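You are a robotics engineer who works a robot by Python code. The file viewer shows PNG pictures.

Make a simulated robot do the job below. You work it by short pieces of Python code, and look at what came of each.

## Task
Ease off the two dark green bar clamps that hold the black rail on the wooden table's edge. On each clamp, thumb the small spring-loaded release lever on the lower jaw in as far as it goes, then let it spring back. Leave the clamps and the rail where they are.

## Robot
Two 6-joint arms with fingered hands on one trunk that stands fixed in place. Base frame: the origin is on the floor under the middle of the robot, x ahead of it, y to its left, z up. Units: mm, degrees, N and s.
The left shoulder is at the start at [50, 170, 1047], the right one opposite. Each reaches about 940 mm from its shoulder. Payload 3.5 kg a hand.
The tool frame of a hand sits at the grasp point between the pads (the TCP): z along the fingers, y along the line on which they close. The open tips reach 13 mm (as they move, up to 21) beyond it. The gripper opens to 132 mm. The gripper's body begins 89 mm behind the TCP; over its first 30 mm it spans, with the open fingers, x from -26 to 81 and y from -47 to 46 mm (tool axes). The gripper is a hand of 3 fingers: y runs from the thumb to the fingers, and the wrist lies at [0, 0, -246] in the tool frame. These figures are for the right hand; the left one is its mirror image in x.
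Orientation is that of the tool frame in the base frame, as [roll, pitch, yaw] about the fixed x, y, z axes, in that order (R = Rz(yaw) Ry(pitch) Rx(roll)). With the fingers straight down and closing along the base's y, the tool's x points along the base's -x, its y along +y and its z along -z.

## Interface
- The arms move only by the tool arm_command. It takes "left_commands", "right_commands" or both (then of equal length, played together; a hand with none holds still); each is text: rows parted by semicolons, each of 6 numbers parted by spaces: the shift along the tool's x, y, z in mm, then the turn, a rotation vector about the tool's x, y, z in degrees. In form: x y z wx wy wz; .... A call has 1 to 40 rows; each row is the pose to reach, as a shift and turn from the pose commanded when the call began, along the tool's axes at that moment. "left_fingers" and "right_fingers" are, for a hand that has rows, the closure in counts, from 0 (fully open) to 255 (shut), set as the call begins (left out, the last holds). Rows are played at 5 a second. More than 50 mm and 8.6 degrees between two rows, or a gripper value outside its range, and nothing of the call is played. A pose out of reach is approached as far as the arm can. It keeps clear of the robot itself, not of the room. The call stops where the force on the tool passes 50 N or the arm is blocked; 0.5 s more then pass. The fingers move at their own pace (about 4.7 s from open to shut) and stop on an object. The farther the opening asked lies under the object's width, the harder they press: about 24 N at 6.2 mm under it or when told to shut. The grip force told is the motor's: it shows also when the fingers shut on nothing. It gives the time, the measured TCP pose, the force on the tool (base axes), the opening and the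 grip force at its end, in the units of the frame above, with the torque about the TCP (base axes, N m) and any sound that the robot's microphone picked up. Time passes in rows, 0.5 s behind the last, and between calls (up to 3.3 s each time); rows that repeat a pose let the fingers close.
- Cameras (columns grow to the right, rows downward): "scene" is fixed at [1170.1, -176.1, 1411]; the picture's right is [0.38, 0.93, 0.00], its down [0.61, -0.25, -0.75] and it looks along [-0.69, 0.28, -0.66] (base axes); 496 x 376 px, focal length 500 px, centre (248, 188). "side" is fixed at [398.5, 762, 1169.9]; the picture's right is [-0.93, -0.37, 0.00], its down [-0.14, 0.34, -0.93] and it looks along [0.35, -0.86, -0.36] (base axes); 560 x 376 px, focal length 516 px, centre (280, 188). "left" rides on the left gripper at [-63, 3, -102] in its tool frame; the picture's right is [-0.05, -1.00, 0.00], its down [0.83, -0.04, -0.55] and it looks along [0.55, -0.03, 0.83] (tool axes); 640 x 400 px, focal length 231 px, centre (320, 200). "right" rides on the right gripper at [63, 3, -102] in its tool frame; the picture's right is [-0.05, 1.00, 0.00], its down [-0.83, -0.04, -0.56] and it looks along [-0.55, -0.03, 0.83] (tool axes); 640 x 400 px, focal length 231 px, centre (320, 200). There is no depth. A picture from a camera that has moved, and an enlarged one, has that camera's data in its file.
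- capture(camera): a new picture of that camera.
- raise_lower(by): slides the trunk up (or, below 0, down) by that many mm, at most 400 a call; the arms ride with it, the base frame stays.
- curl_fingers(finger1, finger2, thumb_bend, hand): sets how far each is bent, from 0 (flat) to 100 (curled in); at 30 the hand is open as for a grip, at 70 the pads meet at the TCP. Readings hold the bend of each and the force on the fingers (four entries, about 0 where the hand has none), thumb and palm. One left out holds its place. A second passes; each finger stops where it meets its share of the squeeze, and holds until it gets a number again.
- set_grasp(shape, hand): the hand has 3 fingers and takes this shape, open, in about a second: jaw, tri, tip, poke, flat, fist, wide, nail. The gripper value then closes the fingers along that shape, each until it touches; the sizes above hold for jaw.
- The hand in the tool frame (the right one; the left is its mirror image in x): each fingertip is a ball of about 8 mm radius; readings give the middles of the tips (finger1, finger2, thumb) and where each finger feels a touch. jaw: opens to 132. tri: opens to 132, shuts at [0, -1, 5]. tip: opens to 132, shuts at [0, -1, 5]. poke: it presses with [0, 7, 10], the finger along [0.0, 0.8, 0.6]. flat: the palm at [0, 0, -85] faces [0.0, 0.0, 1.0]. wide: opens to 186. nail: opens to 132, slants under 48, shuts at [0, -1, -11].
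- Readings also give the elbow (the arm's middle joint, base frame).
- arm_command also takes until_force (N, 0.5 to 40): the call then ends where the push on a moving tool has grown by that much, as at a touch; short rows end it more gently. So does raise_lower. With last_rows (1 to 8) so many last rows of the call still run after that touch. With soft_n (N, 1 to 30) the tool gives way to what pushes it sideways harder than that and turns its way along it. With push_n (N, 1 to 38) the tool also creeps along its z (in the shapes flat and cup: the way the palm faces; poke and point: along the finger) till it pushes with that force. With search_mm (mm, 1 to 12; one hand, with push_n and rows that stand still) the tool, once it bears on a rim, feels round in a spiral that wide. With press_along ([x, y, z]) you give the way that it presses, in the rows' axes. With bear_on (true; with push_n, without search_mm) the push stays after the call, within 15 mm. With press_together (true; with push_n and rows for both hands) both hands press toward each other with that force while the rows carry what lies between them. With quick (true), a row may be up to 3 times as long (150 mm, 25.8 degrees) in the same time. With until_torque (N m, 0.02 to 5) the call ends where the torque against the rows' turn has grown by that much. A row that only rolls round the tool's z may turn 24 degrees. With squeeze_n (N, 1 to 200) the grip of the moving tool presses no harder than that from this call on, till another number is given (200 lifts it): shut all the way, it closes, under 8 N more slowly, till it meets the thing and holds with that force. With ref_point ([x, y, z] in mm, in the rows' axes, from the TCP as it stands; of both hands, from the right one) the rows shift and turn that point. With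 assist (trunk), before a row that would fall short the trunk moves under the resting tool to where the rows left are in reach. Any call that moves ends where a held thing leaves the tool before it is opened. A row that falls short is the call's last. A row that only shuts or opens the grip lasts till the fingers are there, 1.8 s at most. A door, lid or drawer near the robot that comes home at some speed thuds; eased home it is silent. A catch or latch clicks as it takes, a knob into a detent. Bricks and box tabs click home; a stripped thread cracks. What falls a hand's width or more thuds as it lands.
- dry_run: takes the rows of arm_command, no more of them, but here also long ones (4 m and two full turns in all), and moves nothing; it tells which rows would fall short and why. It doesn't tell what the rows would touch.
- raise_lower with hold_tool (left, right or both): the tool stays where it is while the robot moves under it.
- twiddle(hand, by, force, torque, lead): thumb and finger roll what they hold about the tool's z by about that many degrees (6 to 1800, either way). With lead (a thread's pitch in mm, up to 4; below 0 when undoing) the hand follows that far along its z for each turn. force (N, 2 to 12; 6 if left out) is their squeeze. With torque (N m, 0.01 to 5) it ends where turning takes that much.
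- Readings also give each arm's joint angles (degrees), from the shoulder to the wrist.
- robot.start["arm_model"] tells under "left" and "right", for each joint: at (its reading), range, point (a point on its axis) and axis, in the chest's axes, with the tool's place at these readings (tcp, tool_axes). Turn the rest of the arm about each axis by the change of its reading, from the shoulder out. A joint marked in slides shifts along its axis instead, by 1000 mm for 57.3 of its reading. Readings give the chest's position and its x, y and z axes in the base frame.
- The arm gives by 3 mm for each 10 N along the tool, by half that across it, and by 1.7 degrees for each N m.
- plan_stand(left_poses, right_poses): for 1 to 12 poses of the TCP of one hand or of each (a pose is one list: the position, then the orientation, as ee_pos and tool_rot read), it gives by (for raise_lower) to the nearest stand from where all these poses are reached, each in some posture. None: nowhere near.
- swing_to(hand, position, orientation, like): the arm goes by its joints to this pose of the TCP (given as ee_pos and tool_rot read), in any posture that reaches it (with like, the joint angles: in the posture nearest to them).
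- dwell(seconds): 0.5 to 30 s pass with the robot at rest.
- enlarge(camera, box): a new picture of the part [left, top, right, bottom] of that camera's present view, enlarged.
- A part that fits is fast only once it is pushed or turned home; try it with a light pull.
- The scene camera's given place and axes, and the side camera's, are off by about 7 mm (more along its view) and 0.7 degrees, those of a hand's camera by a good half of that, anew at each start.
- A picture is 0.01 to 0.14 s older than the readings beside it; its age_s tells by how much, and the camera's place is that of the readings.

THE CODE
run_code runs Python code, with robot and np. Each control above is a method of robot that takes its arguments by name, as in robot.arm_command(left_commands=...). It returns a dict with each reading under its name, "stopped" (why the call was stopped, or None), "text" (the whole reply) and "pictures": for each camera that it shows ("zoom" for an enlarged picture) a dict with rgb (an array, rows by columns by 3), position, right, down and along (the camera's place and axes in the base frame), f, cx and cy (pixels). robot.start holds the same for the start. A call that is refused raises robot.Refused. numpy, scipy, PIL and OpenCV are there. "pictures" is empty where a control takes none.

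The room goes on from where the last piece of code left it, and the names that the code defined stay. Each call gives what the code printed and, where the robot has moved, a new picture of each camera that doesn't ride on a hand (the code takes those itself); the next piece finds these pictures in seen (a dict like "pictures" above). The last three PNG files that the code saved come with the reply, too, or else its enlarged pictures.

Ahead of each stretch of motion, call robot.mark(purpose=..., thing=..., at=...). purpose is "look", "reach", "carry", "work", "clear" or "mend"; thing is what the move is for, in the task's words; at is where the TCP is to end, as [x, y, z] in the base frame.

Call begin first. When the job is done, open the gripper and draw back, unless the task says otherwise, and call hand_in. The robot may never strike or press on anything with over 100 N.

Request:
begin()

```text
The code runs in /workdir/runs/start0.
clock: 0.0
left_ee_pos: [554.1, 355.6, 1045.9]
left_tool_rot: [-180.0, -0.1, -180.0]
left_ft_force: [0.5, 0.2, -0.4]
left_wrist_torque: [0.01, 0.02, -0.04]
left_finger_gap: 131.8
left_finger_force: 0.0
left_shape: jaw
left_bend: [30.0, 30.0, 30.0]
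left_finger forces: [0.0, 0.0, 0.0, 0.0, 0.0, 0.0]
left_fingertips: [[-12.2, 73.8, 5.2], [12.0, 74.4, 4.7], [0.4, -74.8, 3.9]]
left_joint angles: [20.2, 114.7, 0.0, 9.8, 0.0, -114.7, 69.8]
left_elbow: [468.4, 323.7, 1251.4]
right_ee_pos: [642.5, -190.4, 974.2]
right_tool_rot: [-179.9, -0.1, 179.9]
right_ft_force: [0.4, 0.3, 0.1]
right_wrist_torque: [-0.03, 0.03, 0.0]
right_finger_gap: 131.7
right_finger_force: 0.1
right_shape: jaw
right_bend: [30.0, 30.0, 30.0]
right_finger forces: [0.0, 0.1, 0.0, 0.0, 0.0, 0.0]
right_fingertips: [[12.2, 73.4, 5.2], [-12.3, 73.7, 4.8], [0.5, -75.6, 4.2]]
right_joint angles: [1.9, 106.6, 0.0, 11.3, 0.0, -106.6, -91.9]
right_elbow: [545.6, -188.1, 1193.8]
trunk travel left (down, up): [-532.0, 178.0]
chest position: [0.2, 1.1, 1045.3]
chest axes: [[1.0, 0.0, -0.001], [0.0, 1.0, -0.0002], [0.001, 0.0002, 1.0]]
at 0 s; pictures: scene, side
```

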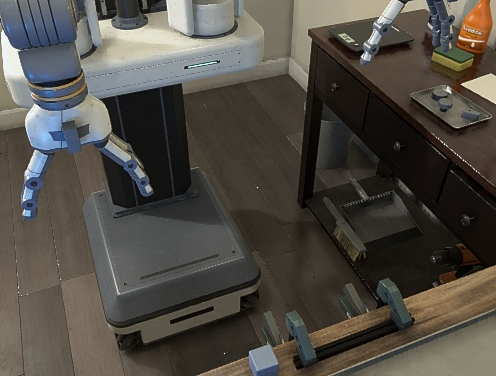

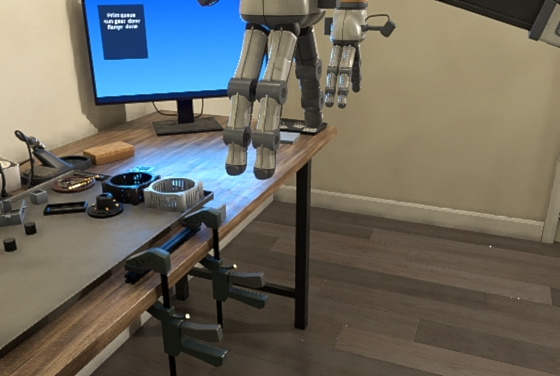

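```python
from PIL import Image
print(robot.start.keys())
print(robot.start['arm_model'])
for k,p in robot.start['pictures'].items():
    print(k,{a:b for a,b in p.items() if a!='rgb'})
z1=robot.enlarge(camera='side',box=[110,190,290,376])
z2=robot.enlarge(camera='scene',box=[240,260,430,376])
Image.fromarray(z1['pictures']['zoom']['rgb']).save('a.png')
Image.fromarray(z2['pictures']['zoom']['rgb']).save('b.png')
print(z1['text'])
for z in (z1,z2):
    p=z['pictures']['zoom']
    print(p['rgb'].shape,{a:b for a,b in p.items() if a!='rgb'})
```

```text
dict_keys(['stopped', 'text', 'clock', 'left_ee_pos', 'left_tool_rot', 'left_ft_force', 'left_wrist_torque', 'left_finger_gap', 'left_finger_force', 'left_shape', 'left_bend', 'left_finger forces', 'left_fingertips', 'left_joint angles', 'left_elbow', 'right_ee_pos', 'right_tool_rot', 'right_ft_force', 'right_wrist_torque', 'right_finger_gap', 'right_finger_force', 'right_shape', 'right_bend', 'right_finger forces', 'right_fingertips', 'right_joint angles', 'right_elbow', 'trunk travel left (down, up)', 'chest position', 'chest axes', 'pictures', 'arm_model'])
{'left': {'at': [20.15, 114.67, 0.0, 9.77, -0.01, -114.66, 69.84], 'range': [[-107.0, 107.0], [38.0, 138.0], [0.0, 0.0], [0.0, 16.0], [-164.0, 164.0], [-115.0, 115.0], [-172.0, 172.0]], 'point': [[49.1, 169.8, -129.2], [48.9, 169.8, 0.8], [304.7, 263.7, 126.3], [467.2, 323.3, 206.0], [467.2, 323.3, 206.0], [552.5, 354.6, 247.8], [552.5, 354.6, 182.8]], 'axis': [[-0.001, -0.0002, 1.0], [0.3445, -0.9388, 0.0002], [0.0, 0.0, 0.0], [0.8527, 0.313, 0.4183], [-0.8527, -0.313, -0.4183], [0.3446, -0.9388, 0.0001], [-0.0011, -0.0003, 1.0]], 'slides': [False, False, False, True, False, False, False], 'tcp': [552.7, 354.7, 1.5], 'tool_axes': [[-1.0, 0.0001, -0.0011], [0.0001, 1.0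, 0.0003], [0.0011, 0.0003, -1.0]]}, 'right': {'at': [1.94, 106.56, 0.0, 11.32, 0.0, -106.57, -91.94], 'range': [[-107.0, 107.0], [38.0, 138.0], [0.0, 0.0], [0.0, 16.0], [-164.0, 164.0], [-115.0, 115.0], [-172.0, 172.0]], 'point': [[49.1, -170.2, -129.2], [48.9, -170.2, 0.8], [336.2, -180.0, 86.6], [544.6, -187.1, 148.8], [544.6, -187.1, 148.8], [640.4, -190.3, 177.4], [640.4, -190.3, 112.4]], 'axis': [[0.001, 0.0002, -1.0], [-0.0339, -0.9994, -0.0002], [0.0, 0.0, 0.0], [0.9577, -0.0326, 0.2861], [0.9577, -0.0326, 0.2861], [-0.0339, -0.9994, -0.0002], [0.001, 0.0002, -1.0]], 'slides': [False, False, False, True, False, False, False], 'tcp': [640.6, -190.3, -68.9], 'tool_axes': [[-1.0, 0.0, -0.001], [0.0, 1.0, 0.0002], [0.001, 0.0002, -1.0]]}}
scene {'position': array([1170.1, -176.1, 1411. ]), 'right': array([0.3778, 0.9259, 0.    ]), 'down': array([ 0.6133, -0.2502, -0.7492]), 'along': array([-0.6936,  0.283 , -0.6624]), 'f': 499.8, 'cx': 248.0, 'cy': 188.0, 'age_s': 0.026}
right {'position': array([ 580.5, -186. , 1078.9]), 'right': array([5.160e-02, 9.986e-01, 3.000e-04]), 'down': array([ 0.8311, -0.0431,  0.5545]), 'along': array([ 0.5538, -0.0283, -0.8321]), 'f': 231.3, 'cx': 320.0, 'cy': 200.0, 'age_s': 0.054}
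left {'position': array([ 617.9,  358.1, 1146.2]), 'right': array([ 5.250e-02, -9.987e-01, -4.000e-04]), 'down': array([-0.8304, -0.0438,  0.5555]), 'along': array([-0.5547, -0.0289, -0.8315]), 'f': 231.3, 'cx': 320.0, 'cy': 200.0, 'age_s': 0.052}
side {'position': array([ 398.5,  762. , 1169.9]), 'right': array([-0.9278, -0.3731,  0.    ]), 'down': array([-0.1358,  0.3377, -0.9314]), 'along': array([ 0.3475, -0.8642, -0.3639]), 'f': 516.5, 'cx': 280.0, 'cy': 188.0, 'age_s': 0.028}
2.02 times; it has an f, cx and cy of its own
(376, 560, 3) {'position': array([ 398.5,  762. , 1169.9]), 'right': array([-0.9278, -0.3731,  0.    ]), 'down': array([-0.1358,  0.3377, -0.9314]), 'along': array([ 0.3475, -0.8642, -0.3639]), 'f': 1044.2, 'cx': 441.7, 'cy': -4.0, 'age_s': 0.028}
(376, 496, 3) {'position': array([1170.1, -176.1, 1411. ]), 'right': array([0.3778, 0.9259, 0.    ]), 'down': array([ 0.6133, -0.2502, -0.7492]), 'along': array([-0.6936,  0.283 , -0.6624]), 'f': 1304.7, 'cx': 20.9, 'cy': -114.8, 'age_s': 0.026}
at 0 s; pictures: a.png, b.png
```

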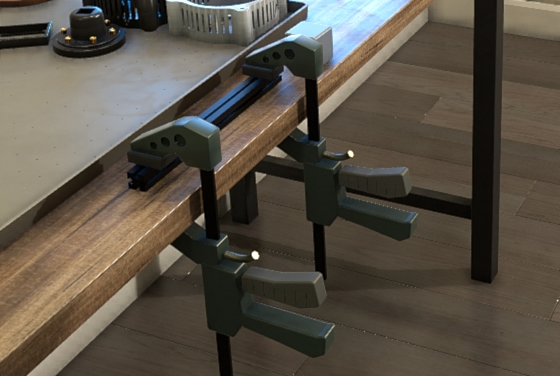

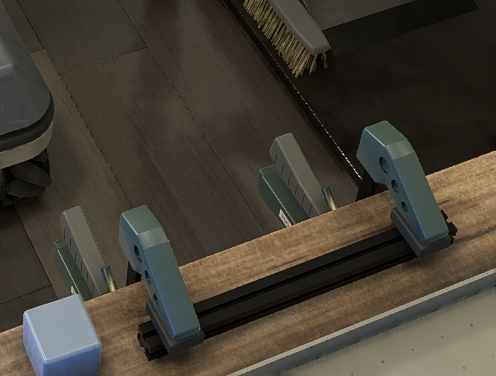

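```python
Z={}
def zoom(cam,box,name):
    z=robot.enlarge(camera=cam,box=box)
    p=z['pictures']['zoom']
    Z[name]=p
    im=Image.fromarray(p['rgb'])
    im=im.resize((im.width*2,im.height*2),Image.LANCZOS)
    im.save(name+'.png')
    print(name,p['rgb'].shape,p['f'],p['cx'],p['cy'])
    return p
zoom('side',[145,290,238,366],'s1')
zoom('side',[190,245,283,315],'s2')
zoom('scene',[325,270,410,330],'c1')
```

```text
s1 (376, 560, 3) 2555.4 717.8 -504.6
s2 (376, 560, 3) 2774.5 513.7 -306.2
c1 (376, 496, 3) 2916.5 -449.3 -465.6
at 0 s; pictures: s1.png, s2.png, c1.png
```

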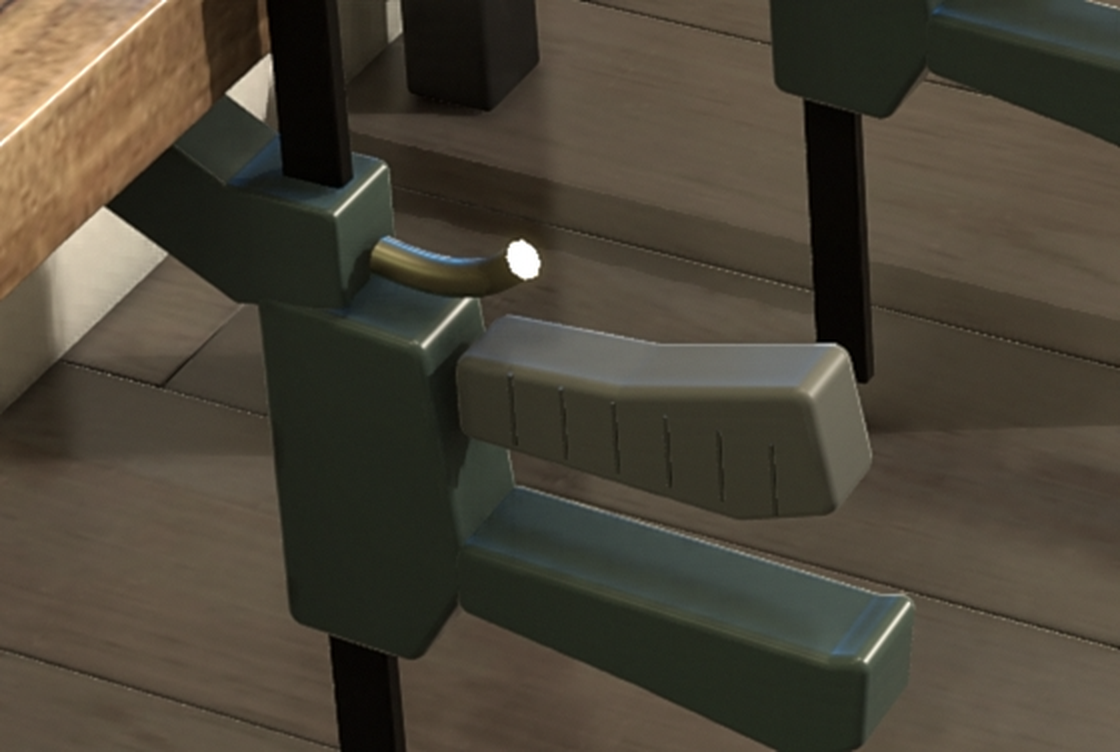

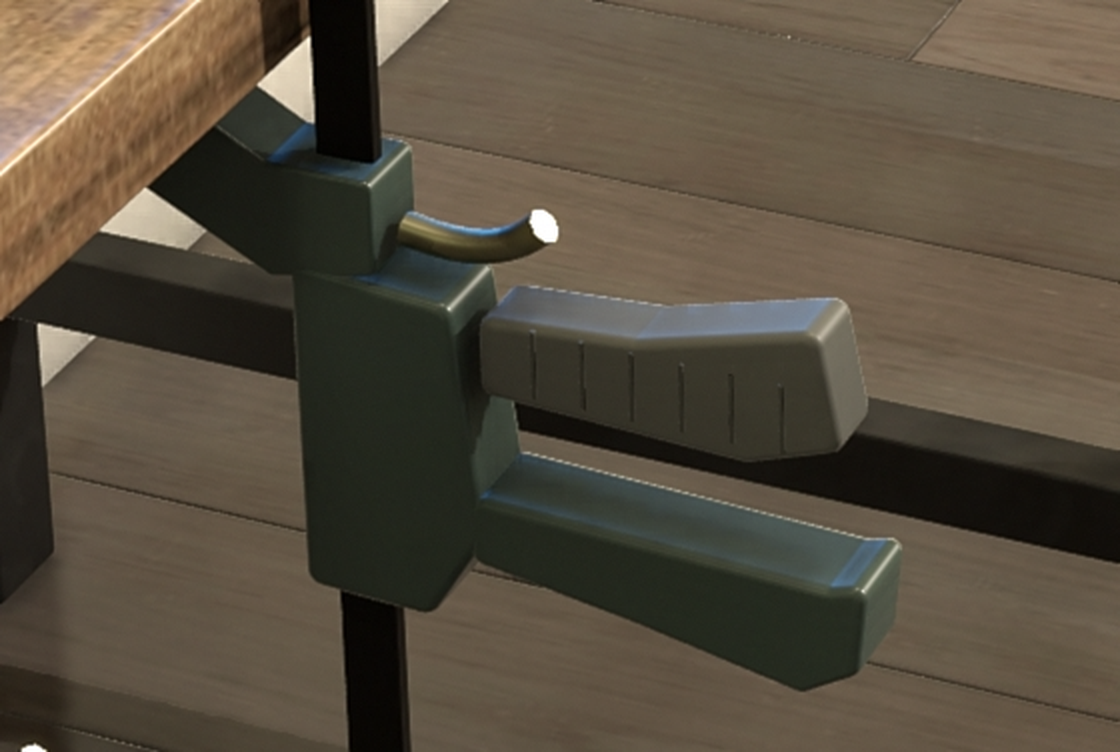

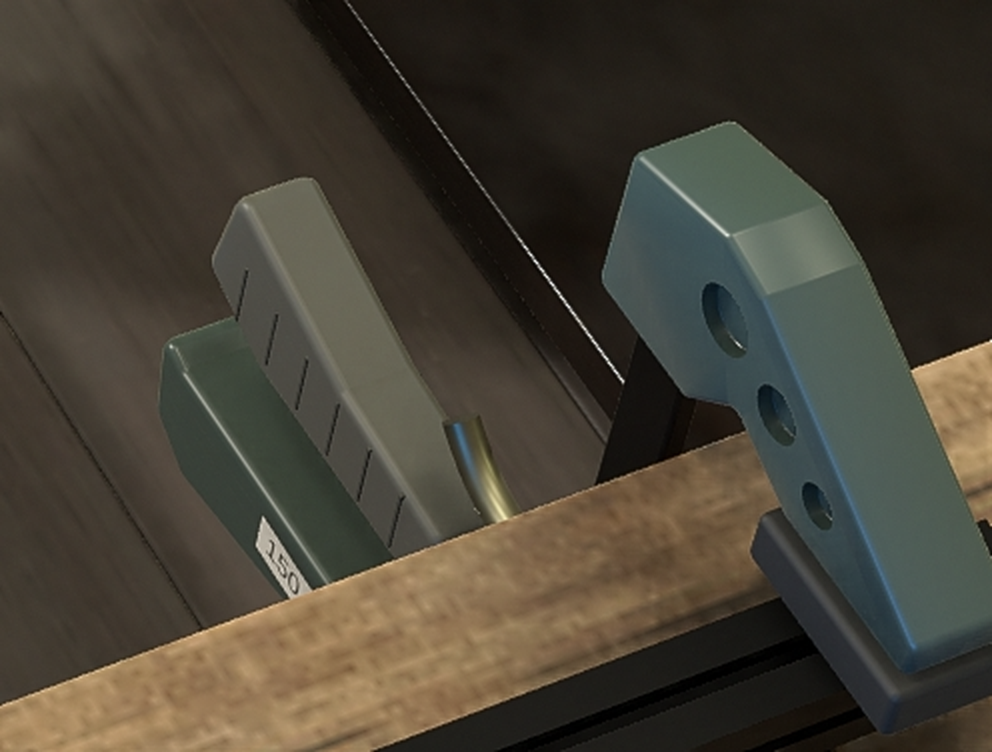

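```python
zoom('scene',[245,300,330,365],'c2')
for c in ('left','right'):
    r=robot.capture(camera=c)
    p=r['pictures'][c]; Z[c+'0']=p
    Image.fromarray(p['rgb']).resize((1280,800),Image.LANCZOS).save(c+'0.png')
```

```text
c2 (376, 496, 3) 2891.1 19.5 -647.9
at 0 s; pictures: c2.png, left0.png, right0.png
```

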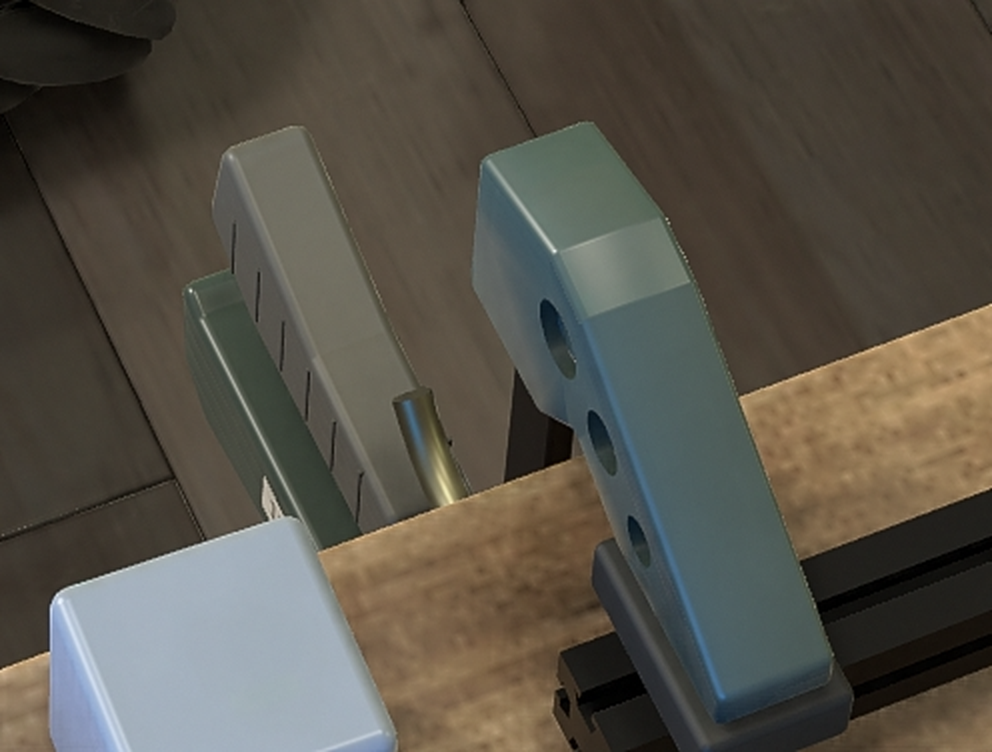

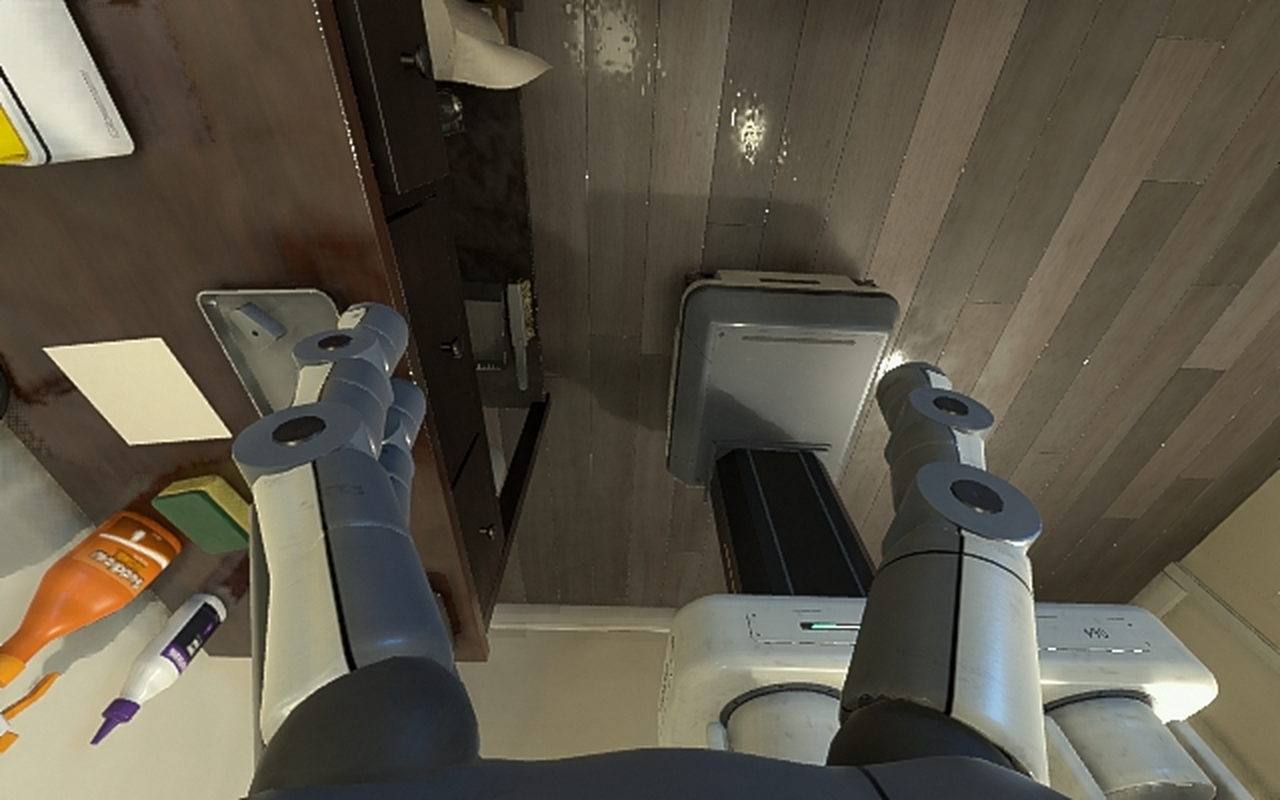

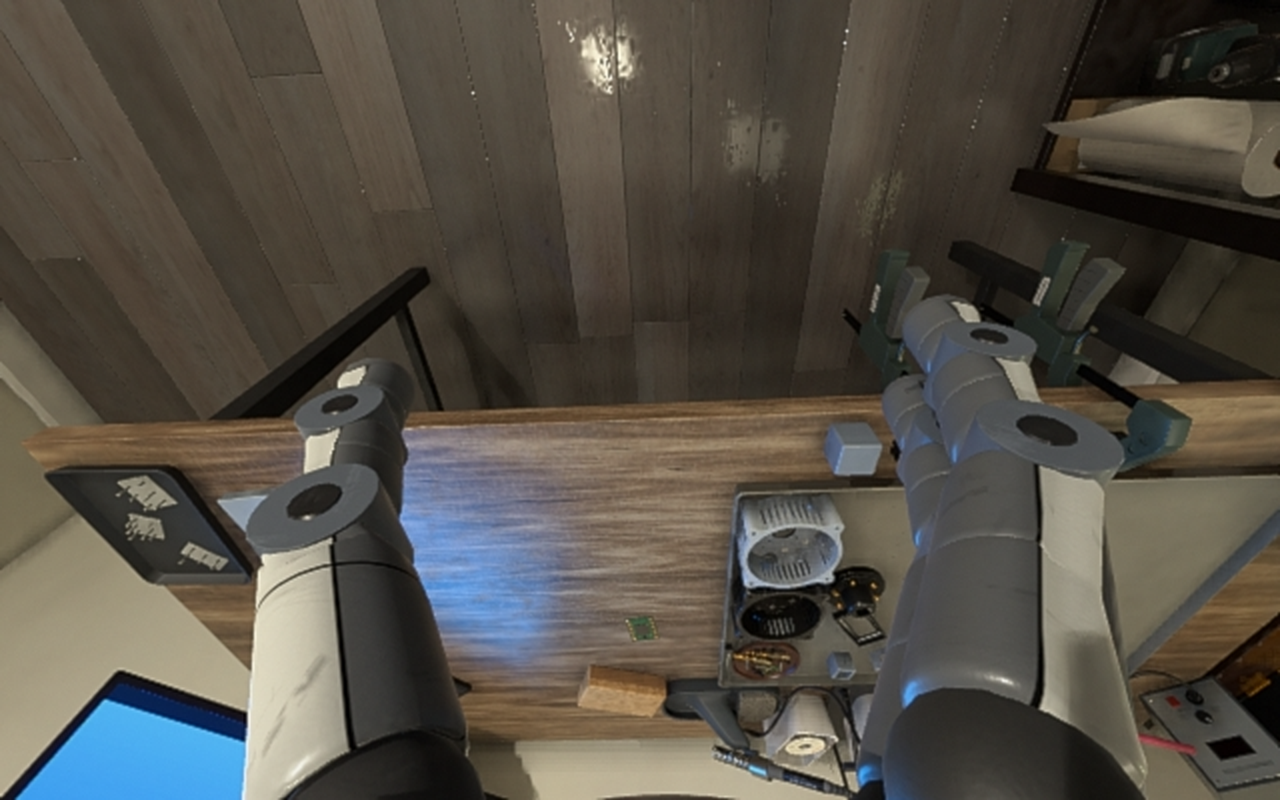

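```python
def ray(p,u,v):
    d=p['along']+p['right']*(u-p['cx'])/p['f']+p['down']*(v-p['cy'])/p['f']
    return np.array(p['position'],float),d/np.linalg.norm(d)
def tri(obs):
    A=np.zeros((3,3));b=np.zeros(3);rs=[]
    for p,u,v in obs:
        o,d=ray(p,u,v);M=np.eye(3)-np.outer(d,d);A+=M;b+=M@o;rs.append((o,M))
    x=np.linalg.solve(A,b)
    return x.round(1),[round(float(np.linalg.norm(M@(x-o))),1) for o,M in rs]
def proj(p,X):
    d=np.array(X,float)-p['position']
    z=d@p['along']
    return np.array([p['cx']+p['f']*(d@p['right'])/z,p['cy']+p['f']*(d@p['down'])/z])
def T2(a,ua,b,ub): return tri([(Z[a],ua[0]/2,ua[1]/2),(Z[b],ub[0]/2,ub[1]/2)])
print('L tip',T2('s1',(523,259),'c1',(461,421)))
print('R tip',T2('s2',(543,226),'c2',(412,396)))
print('L trig +y corner',T2('s1',(806,388),'c1',(313,180)))
print('L trig -y corner',T2('s1',(842,346),'c1',(245,200)))
print('R trig +y corner',T2('s2',(817,334),'c2',(300,128)))
print('R trig -y corner',T2('s2',(845,300),'c2',(229,152)))
print('L handle -y corner',T2('s1',(909,597),'c1',(170,343)))
print('R handle -y corner',T2('s2',(897,541),'c2',(189,288)))
zoom('side',[115,235,208,305],'s3')
zoom('side',[165,190,258,260],'s4')
zoom('right',[410,105,610,245],'r1')
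```

```text
L tip (array([776.6, 198.7, 700.5]), [0.3, 0.3])
R tip (array([776.3,  40.1, 702.9]), [0.5, 0.5])
L trig +y corner (array([725.7, 204.3, 694.1]), [0.8, 0.8])
L trig -y corner (array([725.4, 192.9, 694.1]), [0.5, 0.5])
R trig +y corner (array([725.1,  45.4, 696.2]), [1.5, 1.5])
R trig -y corner (array([725.1,  34.1, 696.3]), [1.5, 1.5])
L handle -y corner (array([716.9, 191. , 648.5]), [0.6, 0.6])
R handle -y corner (array([716.9,  32.2, 650.8]), [1.4, 1.4])
s3 (376, 560, 3) 2774.5 916.5 -252.5
s4 (376, 560, 3) 2774.5 647.9 -10.7
r1 (400, 640, 3) 660.8 -222.9 271.4
at 0 s; pictures: s3.png, s4.png, r1.png
```

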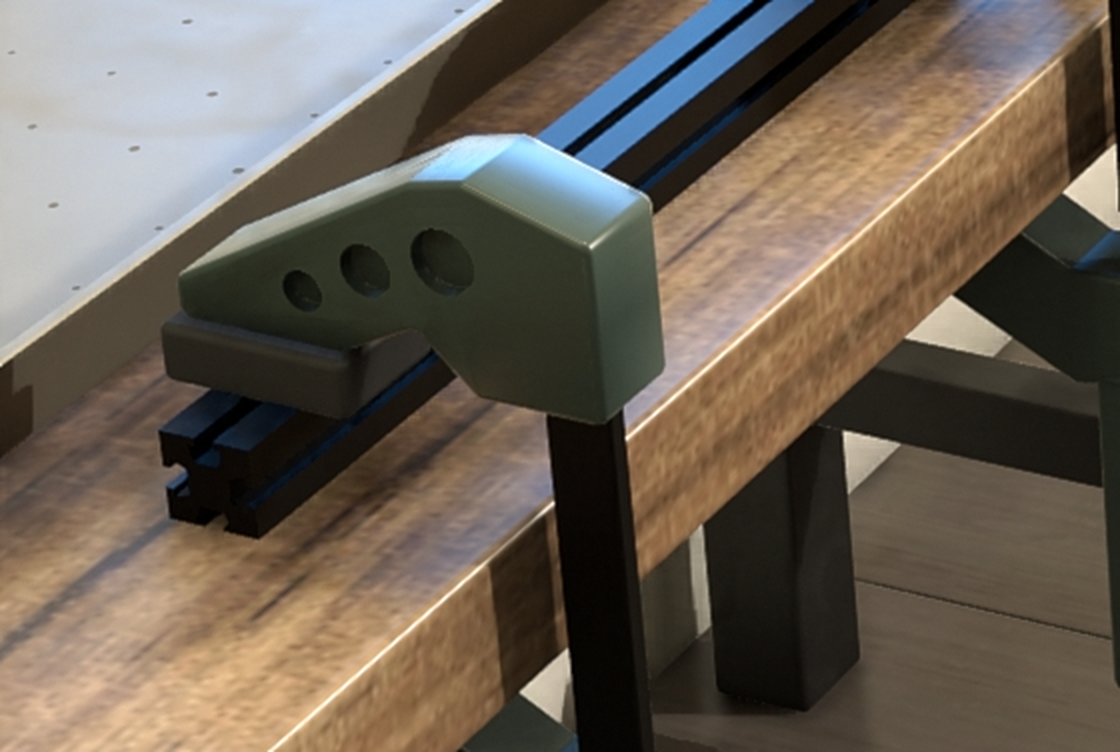

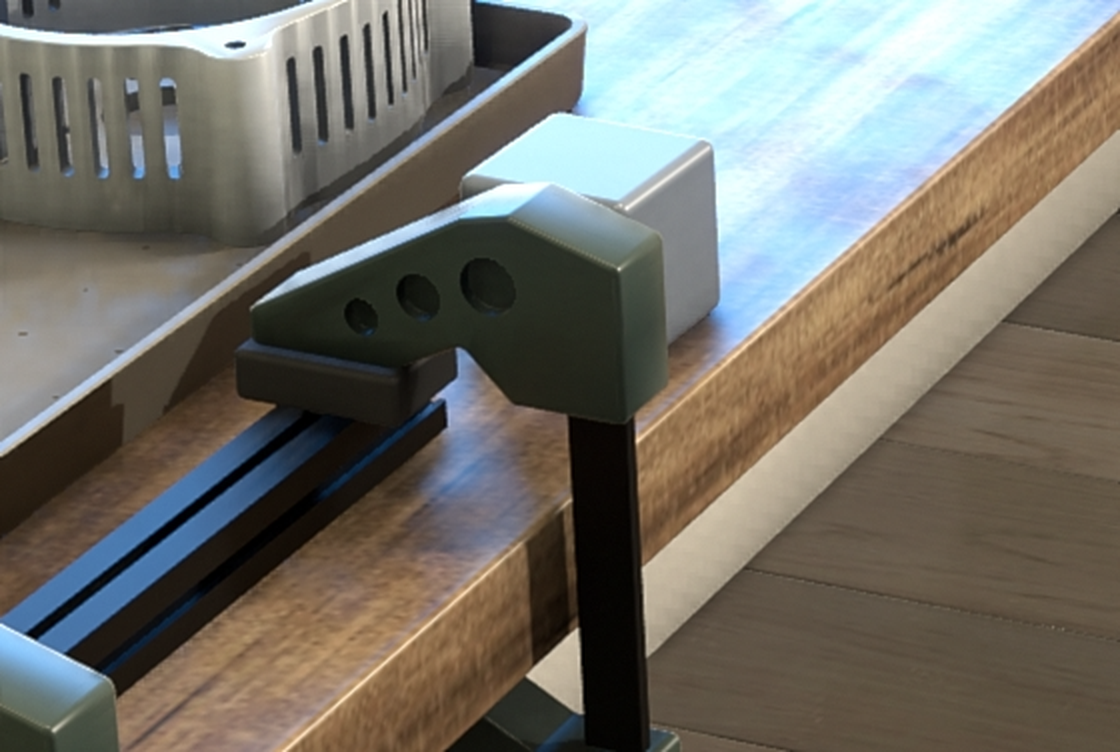

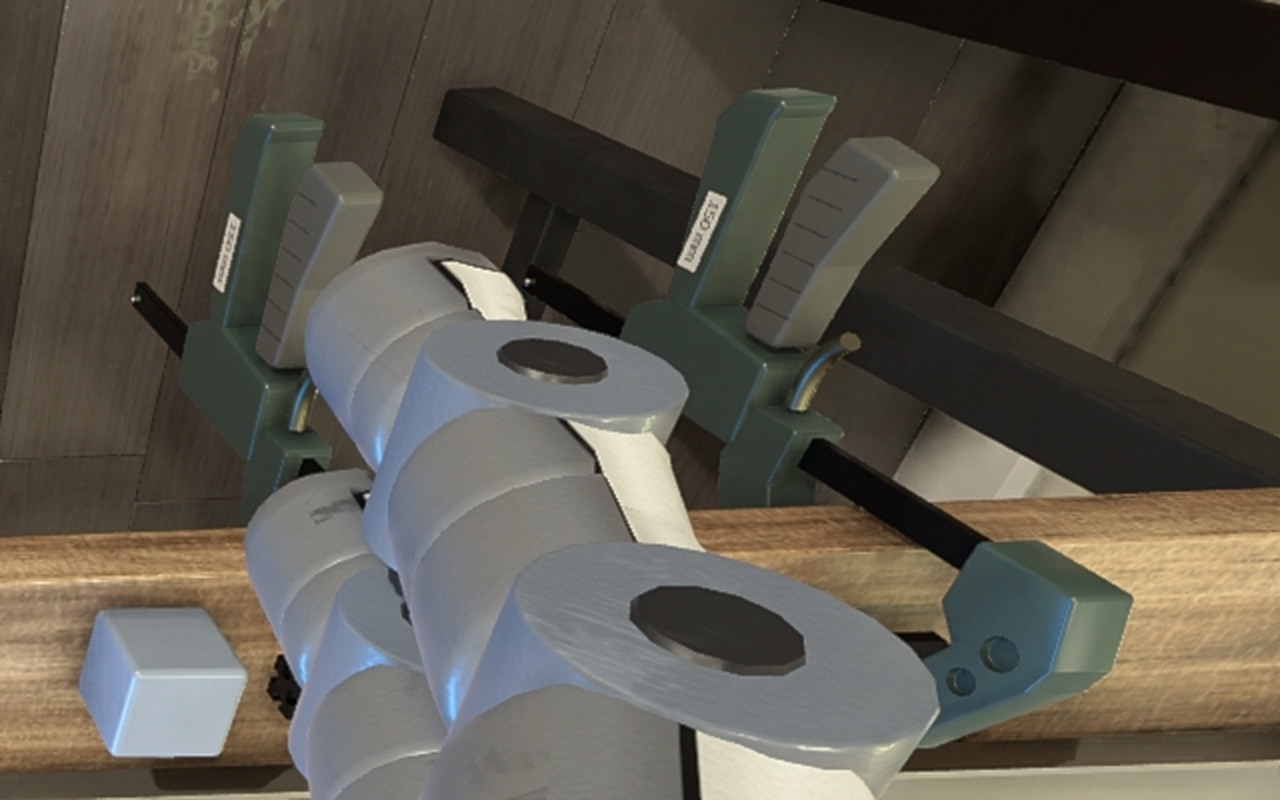

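```python
def onplane(name,uv,axis,val):
    o,d=ray(Z[name],uv[0]/2,uv[1]/2)
    t=(val-o[axis])/d[axis]
    return (o+t*d).round(1)
print('3cam tip',tri([(Z['s1'],523/2,259/2),(Z['c1'],461/2,421/2),(Z['r1'],850/2,342/2)]))
print('s+r tip',tri([(Z['s1'],523/2,259/2),(Z['r1'],850/2,342/2)]))
print('c+r tip',tri([(Z['c1'],461/2,421/2),(Z['r1'],850/2,342/2)]))
print('head +y',T2('s3',(588,244),'c1',(735,123)), 'head -y',T2('s3',(648,196),'c1',(638,158)))
print('head +y',T2('s3',(588,244),'r1',(1130,595)), 'head -y',T2('s3',(648,196),'r1',(1073,599)))
yl=198.7
for n,uv in dict(tip=(523,259),a=(500,272),b=(470,277),c=(430,270),root=(380,255),roottop=(385,236),rootbot=(373,272)).items(): print(n,onplane('s1',uv,1,yl))
for n,uv in dict(jawtop=(334,213),jawbot=(343,306),jawtopback=(228,186)).items(): print(n,onplane('s1',uv,1,yl+9))
for n,uv in dict(bodytop=(422,347),bodytopback=(262,308),bodybot=(415,657),bodybotback=(293,615),h=(465,550),hend=(865,662)).items(): print(n,onplane('s1',uv,1,yl+10))
for n,uv in dict(t0=(466,358),t1=(620,388),t2=(806,388),t3=(835,510)).items(): print(n,onplane('s1',uv,1,yl+6))
for n,uv in dict(bar0=(283,175),bar1=(338,186)).items(): print(n,onplane('s1',uv,1,yl+2.5))
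for n,uv in dict(headtop=(588,244),headbot=(600,422),headtop2=(463,183),bar=(612,430)).items(): print(n,onplane('s3',uv,1,yl+10))
```

```text
3cam tip (array([775.7, 201.2, 703.1]), [0.8, 3.7, 3.9])
s+r tip (array([774.4, 203.9, 705.1]), [1.1, 1.1])
c+r tip (array([776.1, 200.2, 704.6]), [3.7, 3.7])
head +y (array([804.8, 205.3, 799.3]), [0.5, 0.5]) head -y (array([804.9, 190.4, 799.2]), [0.6, 0.6])
head +y (array([801.8, 210.3, 802.4]), [0.0, 0.0]) head -y (array([802. , 195.9, 802.6]), [0.2, 0.2])
tip [776.9 198.7 700.3]
a [781.3 198.7 696.8]
b [786.9 198.7 694.4]
c [794.1 198.7 693.7]
root [803.2 198.7 694.1]
roottop [802.  198.7 698. ]
rootbot [804.8 198.7 690.5]
jawtop [804.6 207.7 707.4]
jawbot [804.5 207.7 690.3]
jawtopback [823.9 207.7 707.3]
bodytop [789.8 208.7 687.3]
bodytopback [819.  208.7 686.6]
bodybot [796.2 208.7 626.4]
bodybotback [819.  208.7 627.7]
h [785.  208.7 650.5]
hend [714.5 208.7 650.5]
t0 [784.7 204.7 684. ]
t1 [757.2 204.7 686. ]
t2 [724.5 204.7 695. ]
t3 [720.6 204.7 673.9]
bar0 [818.2 201.2 706.7]
bar1 [808.1 201.2 707.2]
headtop [803.1 208.7 801.3]
headbot [803.8 208.7 773.4]
headtop2 [822.6 208.7 806.7]
bar [801.9 208.7 772.5]
at 0 s; pictures: none, as the robot has not moved
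```

```python
robot.mark(purpose='reach',thing='release lever of the left bar clamp',at=[775,200,735])
r=robot.set_grasp(shape='poke',hand='left')
print(r['text'])
zoom('side',[180,0,400,190],'h1')
zoom('scene',[340,0,496,110],'h2')
def cap(c,name):
    q=robot.capture(camera=c); p=q['pictures'][c]; Z[name]=p
    im=Image.fromarray(p['rgb']); im.resize((im.width*2,im.height*2),Image.LANCZOS).save(name+'.png'); return p
cap('left','l1')
```

```text
clock: 1.6
left_ee_pos: [554.0, 355.9, 1046.0]
left_tool_rot: [-180.0, -0.1, -180.0]
left_ft_force: [0.4, -0.5, -0.3]
left_wrist_torque: [0.0, -0.02, -0.02]
left_finger_gap: 0.0
left_finger_force: 0.1
left_shape: poke
left_bend: [73.0, 73.0, 100.0]
left_finger forces: [0.1, 0.0, 0.0, 0.0, 0.0, 0.0]
left_fingertips: [[-12.0, 14.8, -19.2], [12.5, 14.8, -19.3], [0.4, 25.7, -15.4]]
left_joint angles: [20.2, 114.7, 0.0, 9.8, 0.0, -114.7, 69.8]
left_elbow: [468.4, 323.7, 1251.4]
right_ee_pos: [642.3, -190.2, 974.4]
right_tool_rot: [-179.9, -0.1, 179.9]
right_ft_force: [-0.2, 0.4, 0.1]
right_wrist_torque: [0.02, -0.03, -0.01]
right_finger_gap: 131.7
right_finger_force: 0.1
right_shape: jaw
right_bend: [30.0, 30.0, 30.0]
right_finger forces: [0.0, 0.0, 0.0, 0.0, 0.0, 0.0]
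right_fingertips: [[12.2, 73.4, 5.2], [-12.3, 73.7, 4.8], [0.5, -75.6, 4.2]]
right_joint angles: [1.9, 106.6, 0.0, 11.3, 0.0, -106.7, -91.9]
right_elbow: [545.6, -188.1, 1193.8]
trunk travel left (down, up): [-532.0, 178.0]
chest position: [0.2, 1.1, 1045.3]
chest axes: [[1.0, 0.0, -0.001], [0.0, 1.0, -0.0002], [0.001, 0.0002, 1.0]]
h1 (376, 560, 3) 1022.2 260.2 372.0
h2 (376, 496, 3) 1589.1 -292.5 597.7
at 2 s; pictures: scene, side, h1.png, h2.png, l1.png
```

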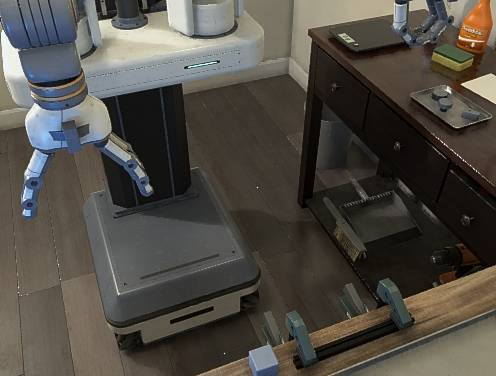

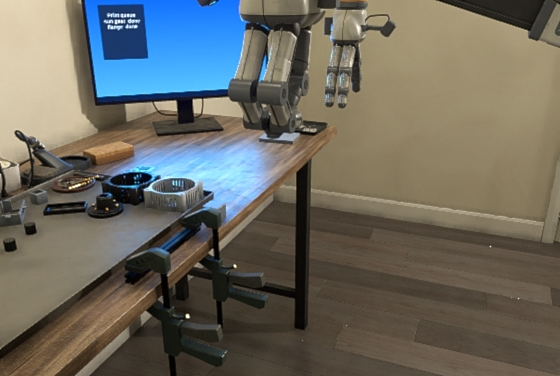

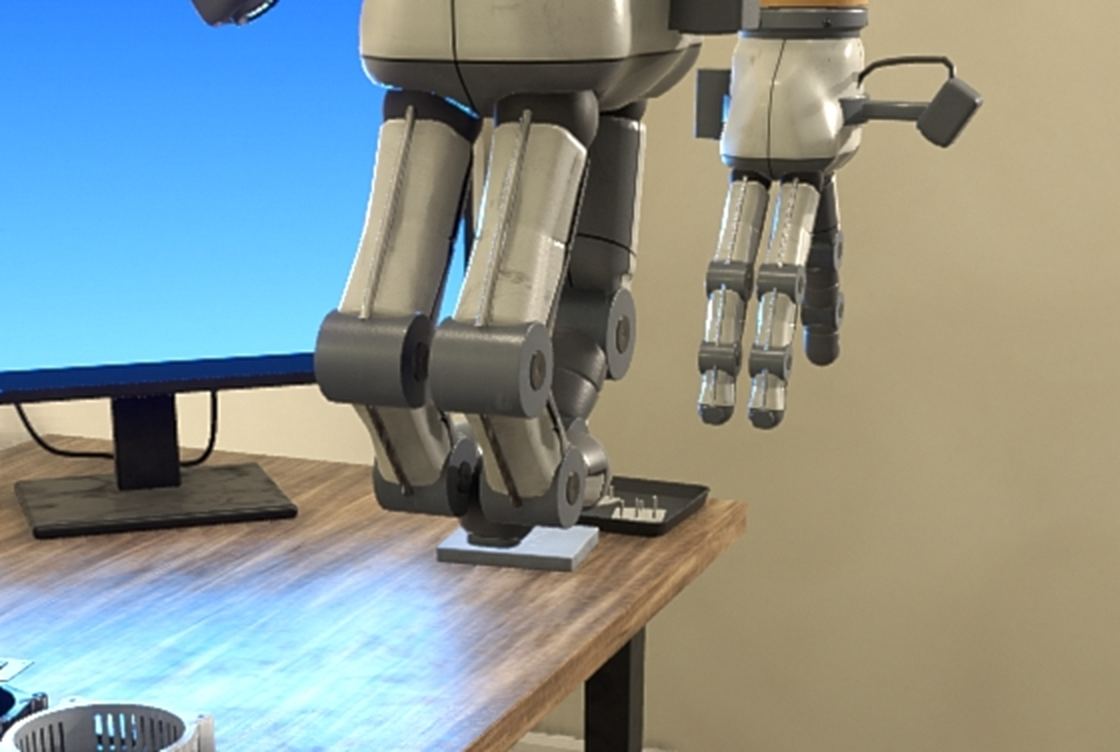

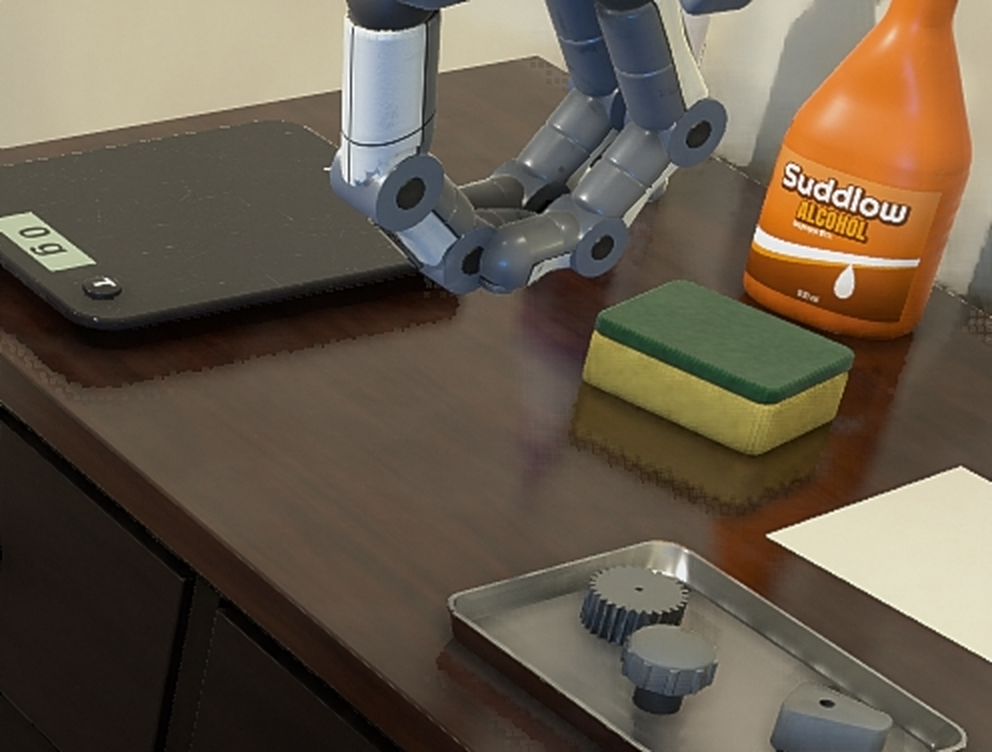

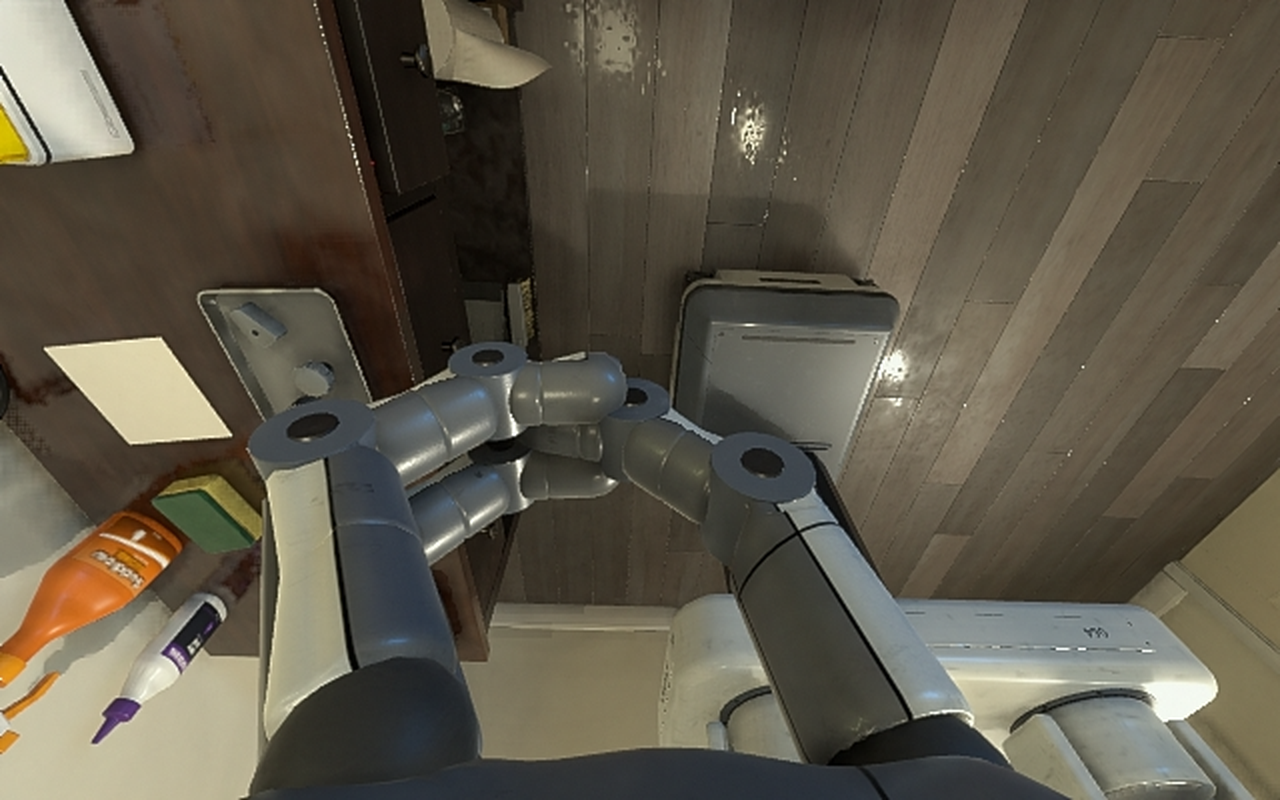

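```python
q=robot.capture(camera='left'); print(q['text']); print(q.keys())
cap('left','l1')
zoom('scene',[380,0,470,68],'h2')
zoom('side',[200,50,340,160],'h1')
```

```text
taken
dict_keys(['stopped', 'text', 'taken', 'pictures'])
h2 (376, 496, 3) 2754.4 -727.5 1036.1
h1 (376, 560, 3) 1765.6 314.2 471.7
at 2 s; pictures: l1.png, h2.png, h1.png
```

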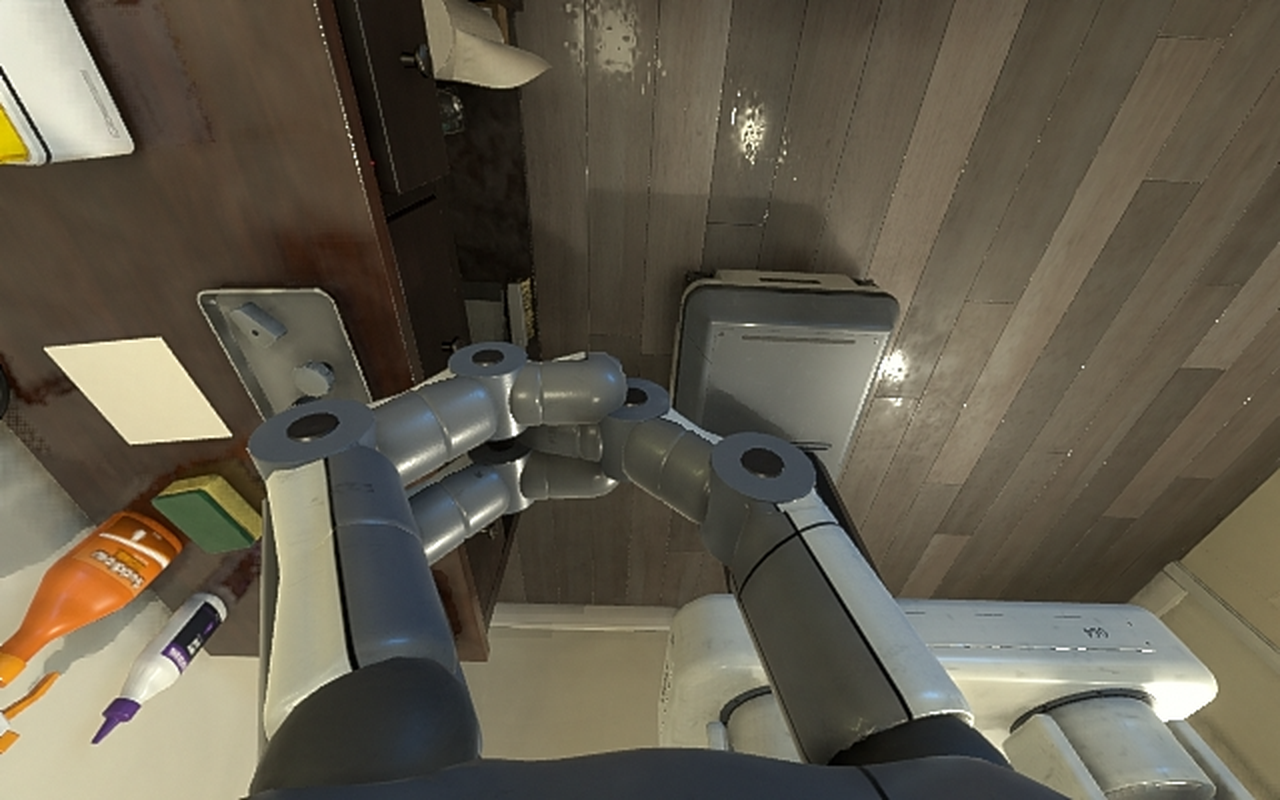

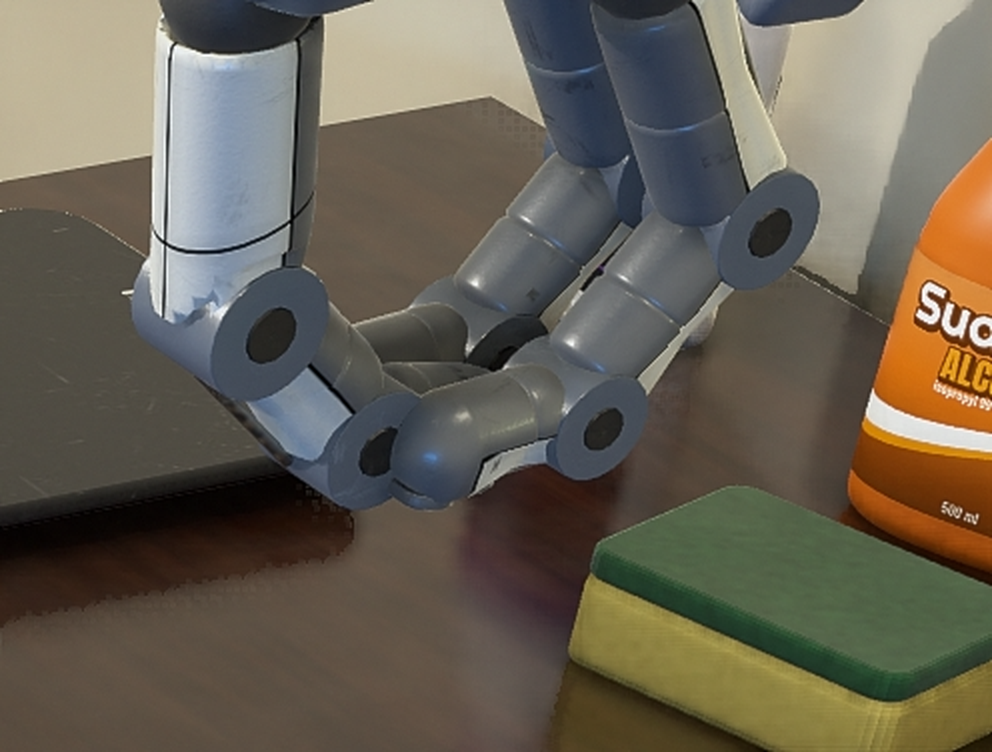

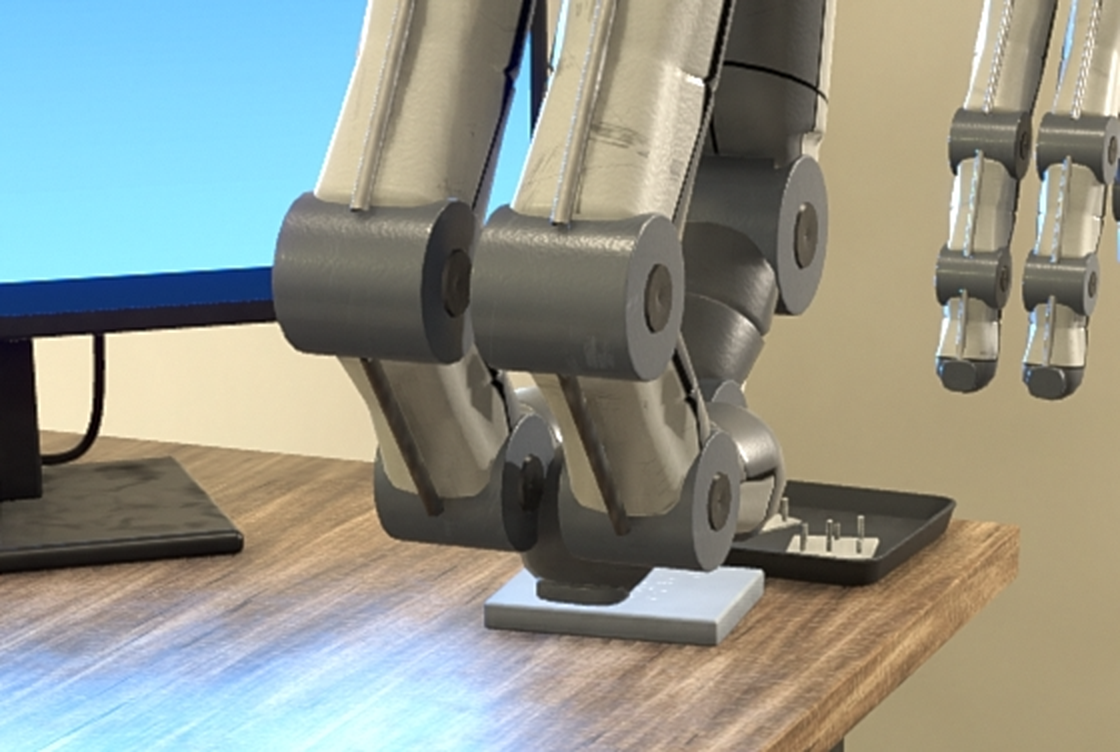

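```python
from scipy.spatial.transform import Rotation as Rot
def pose(r,h='left'):
    return np.array(r[h+'_ee_pos'],float),Rot.from_euler('xyz',r[h+'_tool_rot'],degrees=True).as_matrix()
P0,R0=pose(r)
def intool(name,uv,xval,P,R):
    o,d=ray(Z[name],uv[0]/2,uv[1]/2)
    o=R.T@(o-P);d=R.T@d
    return (o+(xval-o[0])/d[0]*d).round(1)
for n,nm,uv,xv in [('f PIP','l1',(313,427),-23),('f DIP','l1',(487,357),-21),('t PIP','l1',(762,461),-11),('t DIP','l1',(633,397),-9),
   ('open f PIP','left0',(298,429),-23),('open f DIP','left0',(335,342),-21),('open t PIP','left0',(977,494),-11),('open t DIP','left0',(950,405),-9)]:
    print(n,intool(nm,uv,xv,P0,R0))
# dresser edge
S=robot.start['pictures']
print(tri([(S['scene'],309,31),(Z['left0'],487/2,660/2)]))
print(tri([(S['scene'],465,221),(Z['left0'],451/2,348/2)]))
print(tri([(S['scene'],396,147),(Z['left0'],488/2,531/2)]))
for nm in ('h1','h2','l1'):
    print(nm,[ (2*proj(Z[nm],P0+R0@np.array(t))).round() for t in r['left_fingertips']])
PR,RR=pose(r,'right')
print([ (2*proj(Z['h1'],PR+RR@np.array(t))).round() for t in r['right_fingertips']])
```

```text
f PIP [-23.   45.5 -49.3]
f DIP [-21.   28.9 -23.8]
t PIP [-11.  -21.7 -38.6]
t DIP [ -9.    1.1 -17. ]
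open f PIP [-23.   46.9 -49.9]
open f DIP [-21.   58.3 -20.6]
open t PIP [-11.  -56.8 -44.8]
open t DIP [ -9.  -70.3 -14.5]
(array([-137.4,  560.3,  757.6]), [10.0, 10.0])
(array([454.6, 612.2, 584.1]), [128.4, 128.4])
(array([483.9, 410.9, 900.1]), [104.5, 104.5])
h1 [array([552., 477.]), array([739., 494.]), array([612., 538.])]
h2 [array([453., 369.]), array([352., 302.]), array([456., 348.])]
l1 [array([568., 388.]), array([571., 476.]), array([524., 423.])]
[array([1065.,  397.]), array([974., 388.]), array([1162.,  287.])]
at 2 s; pictures: none, as the robot has not moved
```

```python
r=robot.curl_fingers(thumb_bend=55,hand='left')
def show(r,h='left'):
    print('stopped',r['stopped'])
    for l in r['text'].split('\n'):
        if not l.startswith('right' if h=='left' else 'left') and not l.startswith('chest axes'): print(l)
show(r)
cap('left','l1')
zoom('scene',[370,0,470,76],'h2')
zoom('side',[200,50,370,180],'h1')
```

```text
stopped None
clock: 3.8
left_ee_pos: [554.3, 355.0, 1047.2]
left_tool_rot: [-180.0, -0.1, -180.0]
left_ft_force: [0.8, 0.2, 0.2]
left_mean force: [-0.13, -0.15, -0.21]
left_wrist_torque: [0.02, 0.0, 0.0]
left_finger_gap: 0.0
left_finger_force: 0.1
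left_shape: fingers
left_bend: [76.0, 76.0, 97.0]
left_finger forces: [0.1, 0.0, 0.1, 0.0, 0.1, 0.0]
left_fingertips: [[-11.9, 12.6, -24.4], [11.8, 13.3, -23.3], [-0.3, 23.0, -23.8]]
left_joint angles: [20.2, 114.9, 0.0, 9.8, 0.0, -114.9, 69.8]
left_elbow: [470.0, 322.4, 1254.2]
trunk travel left (down, up): [-532.0, 178.0]
chest position: [0.2, 1.1, 1045.3]
h2 (376, 496, 3) 2472.7 -602.9 930.1
h1 (376, 560, 3) 1494.0 265.5 399.1
at 4 s; pictures: scene, side, l1.png, h2.png, h1.png
```

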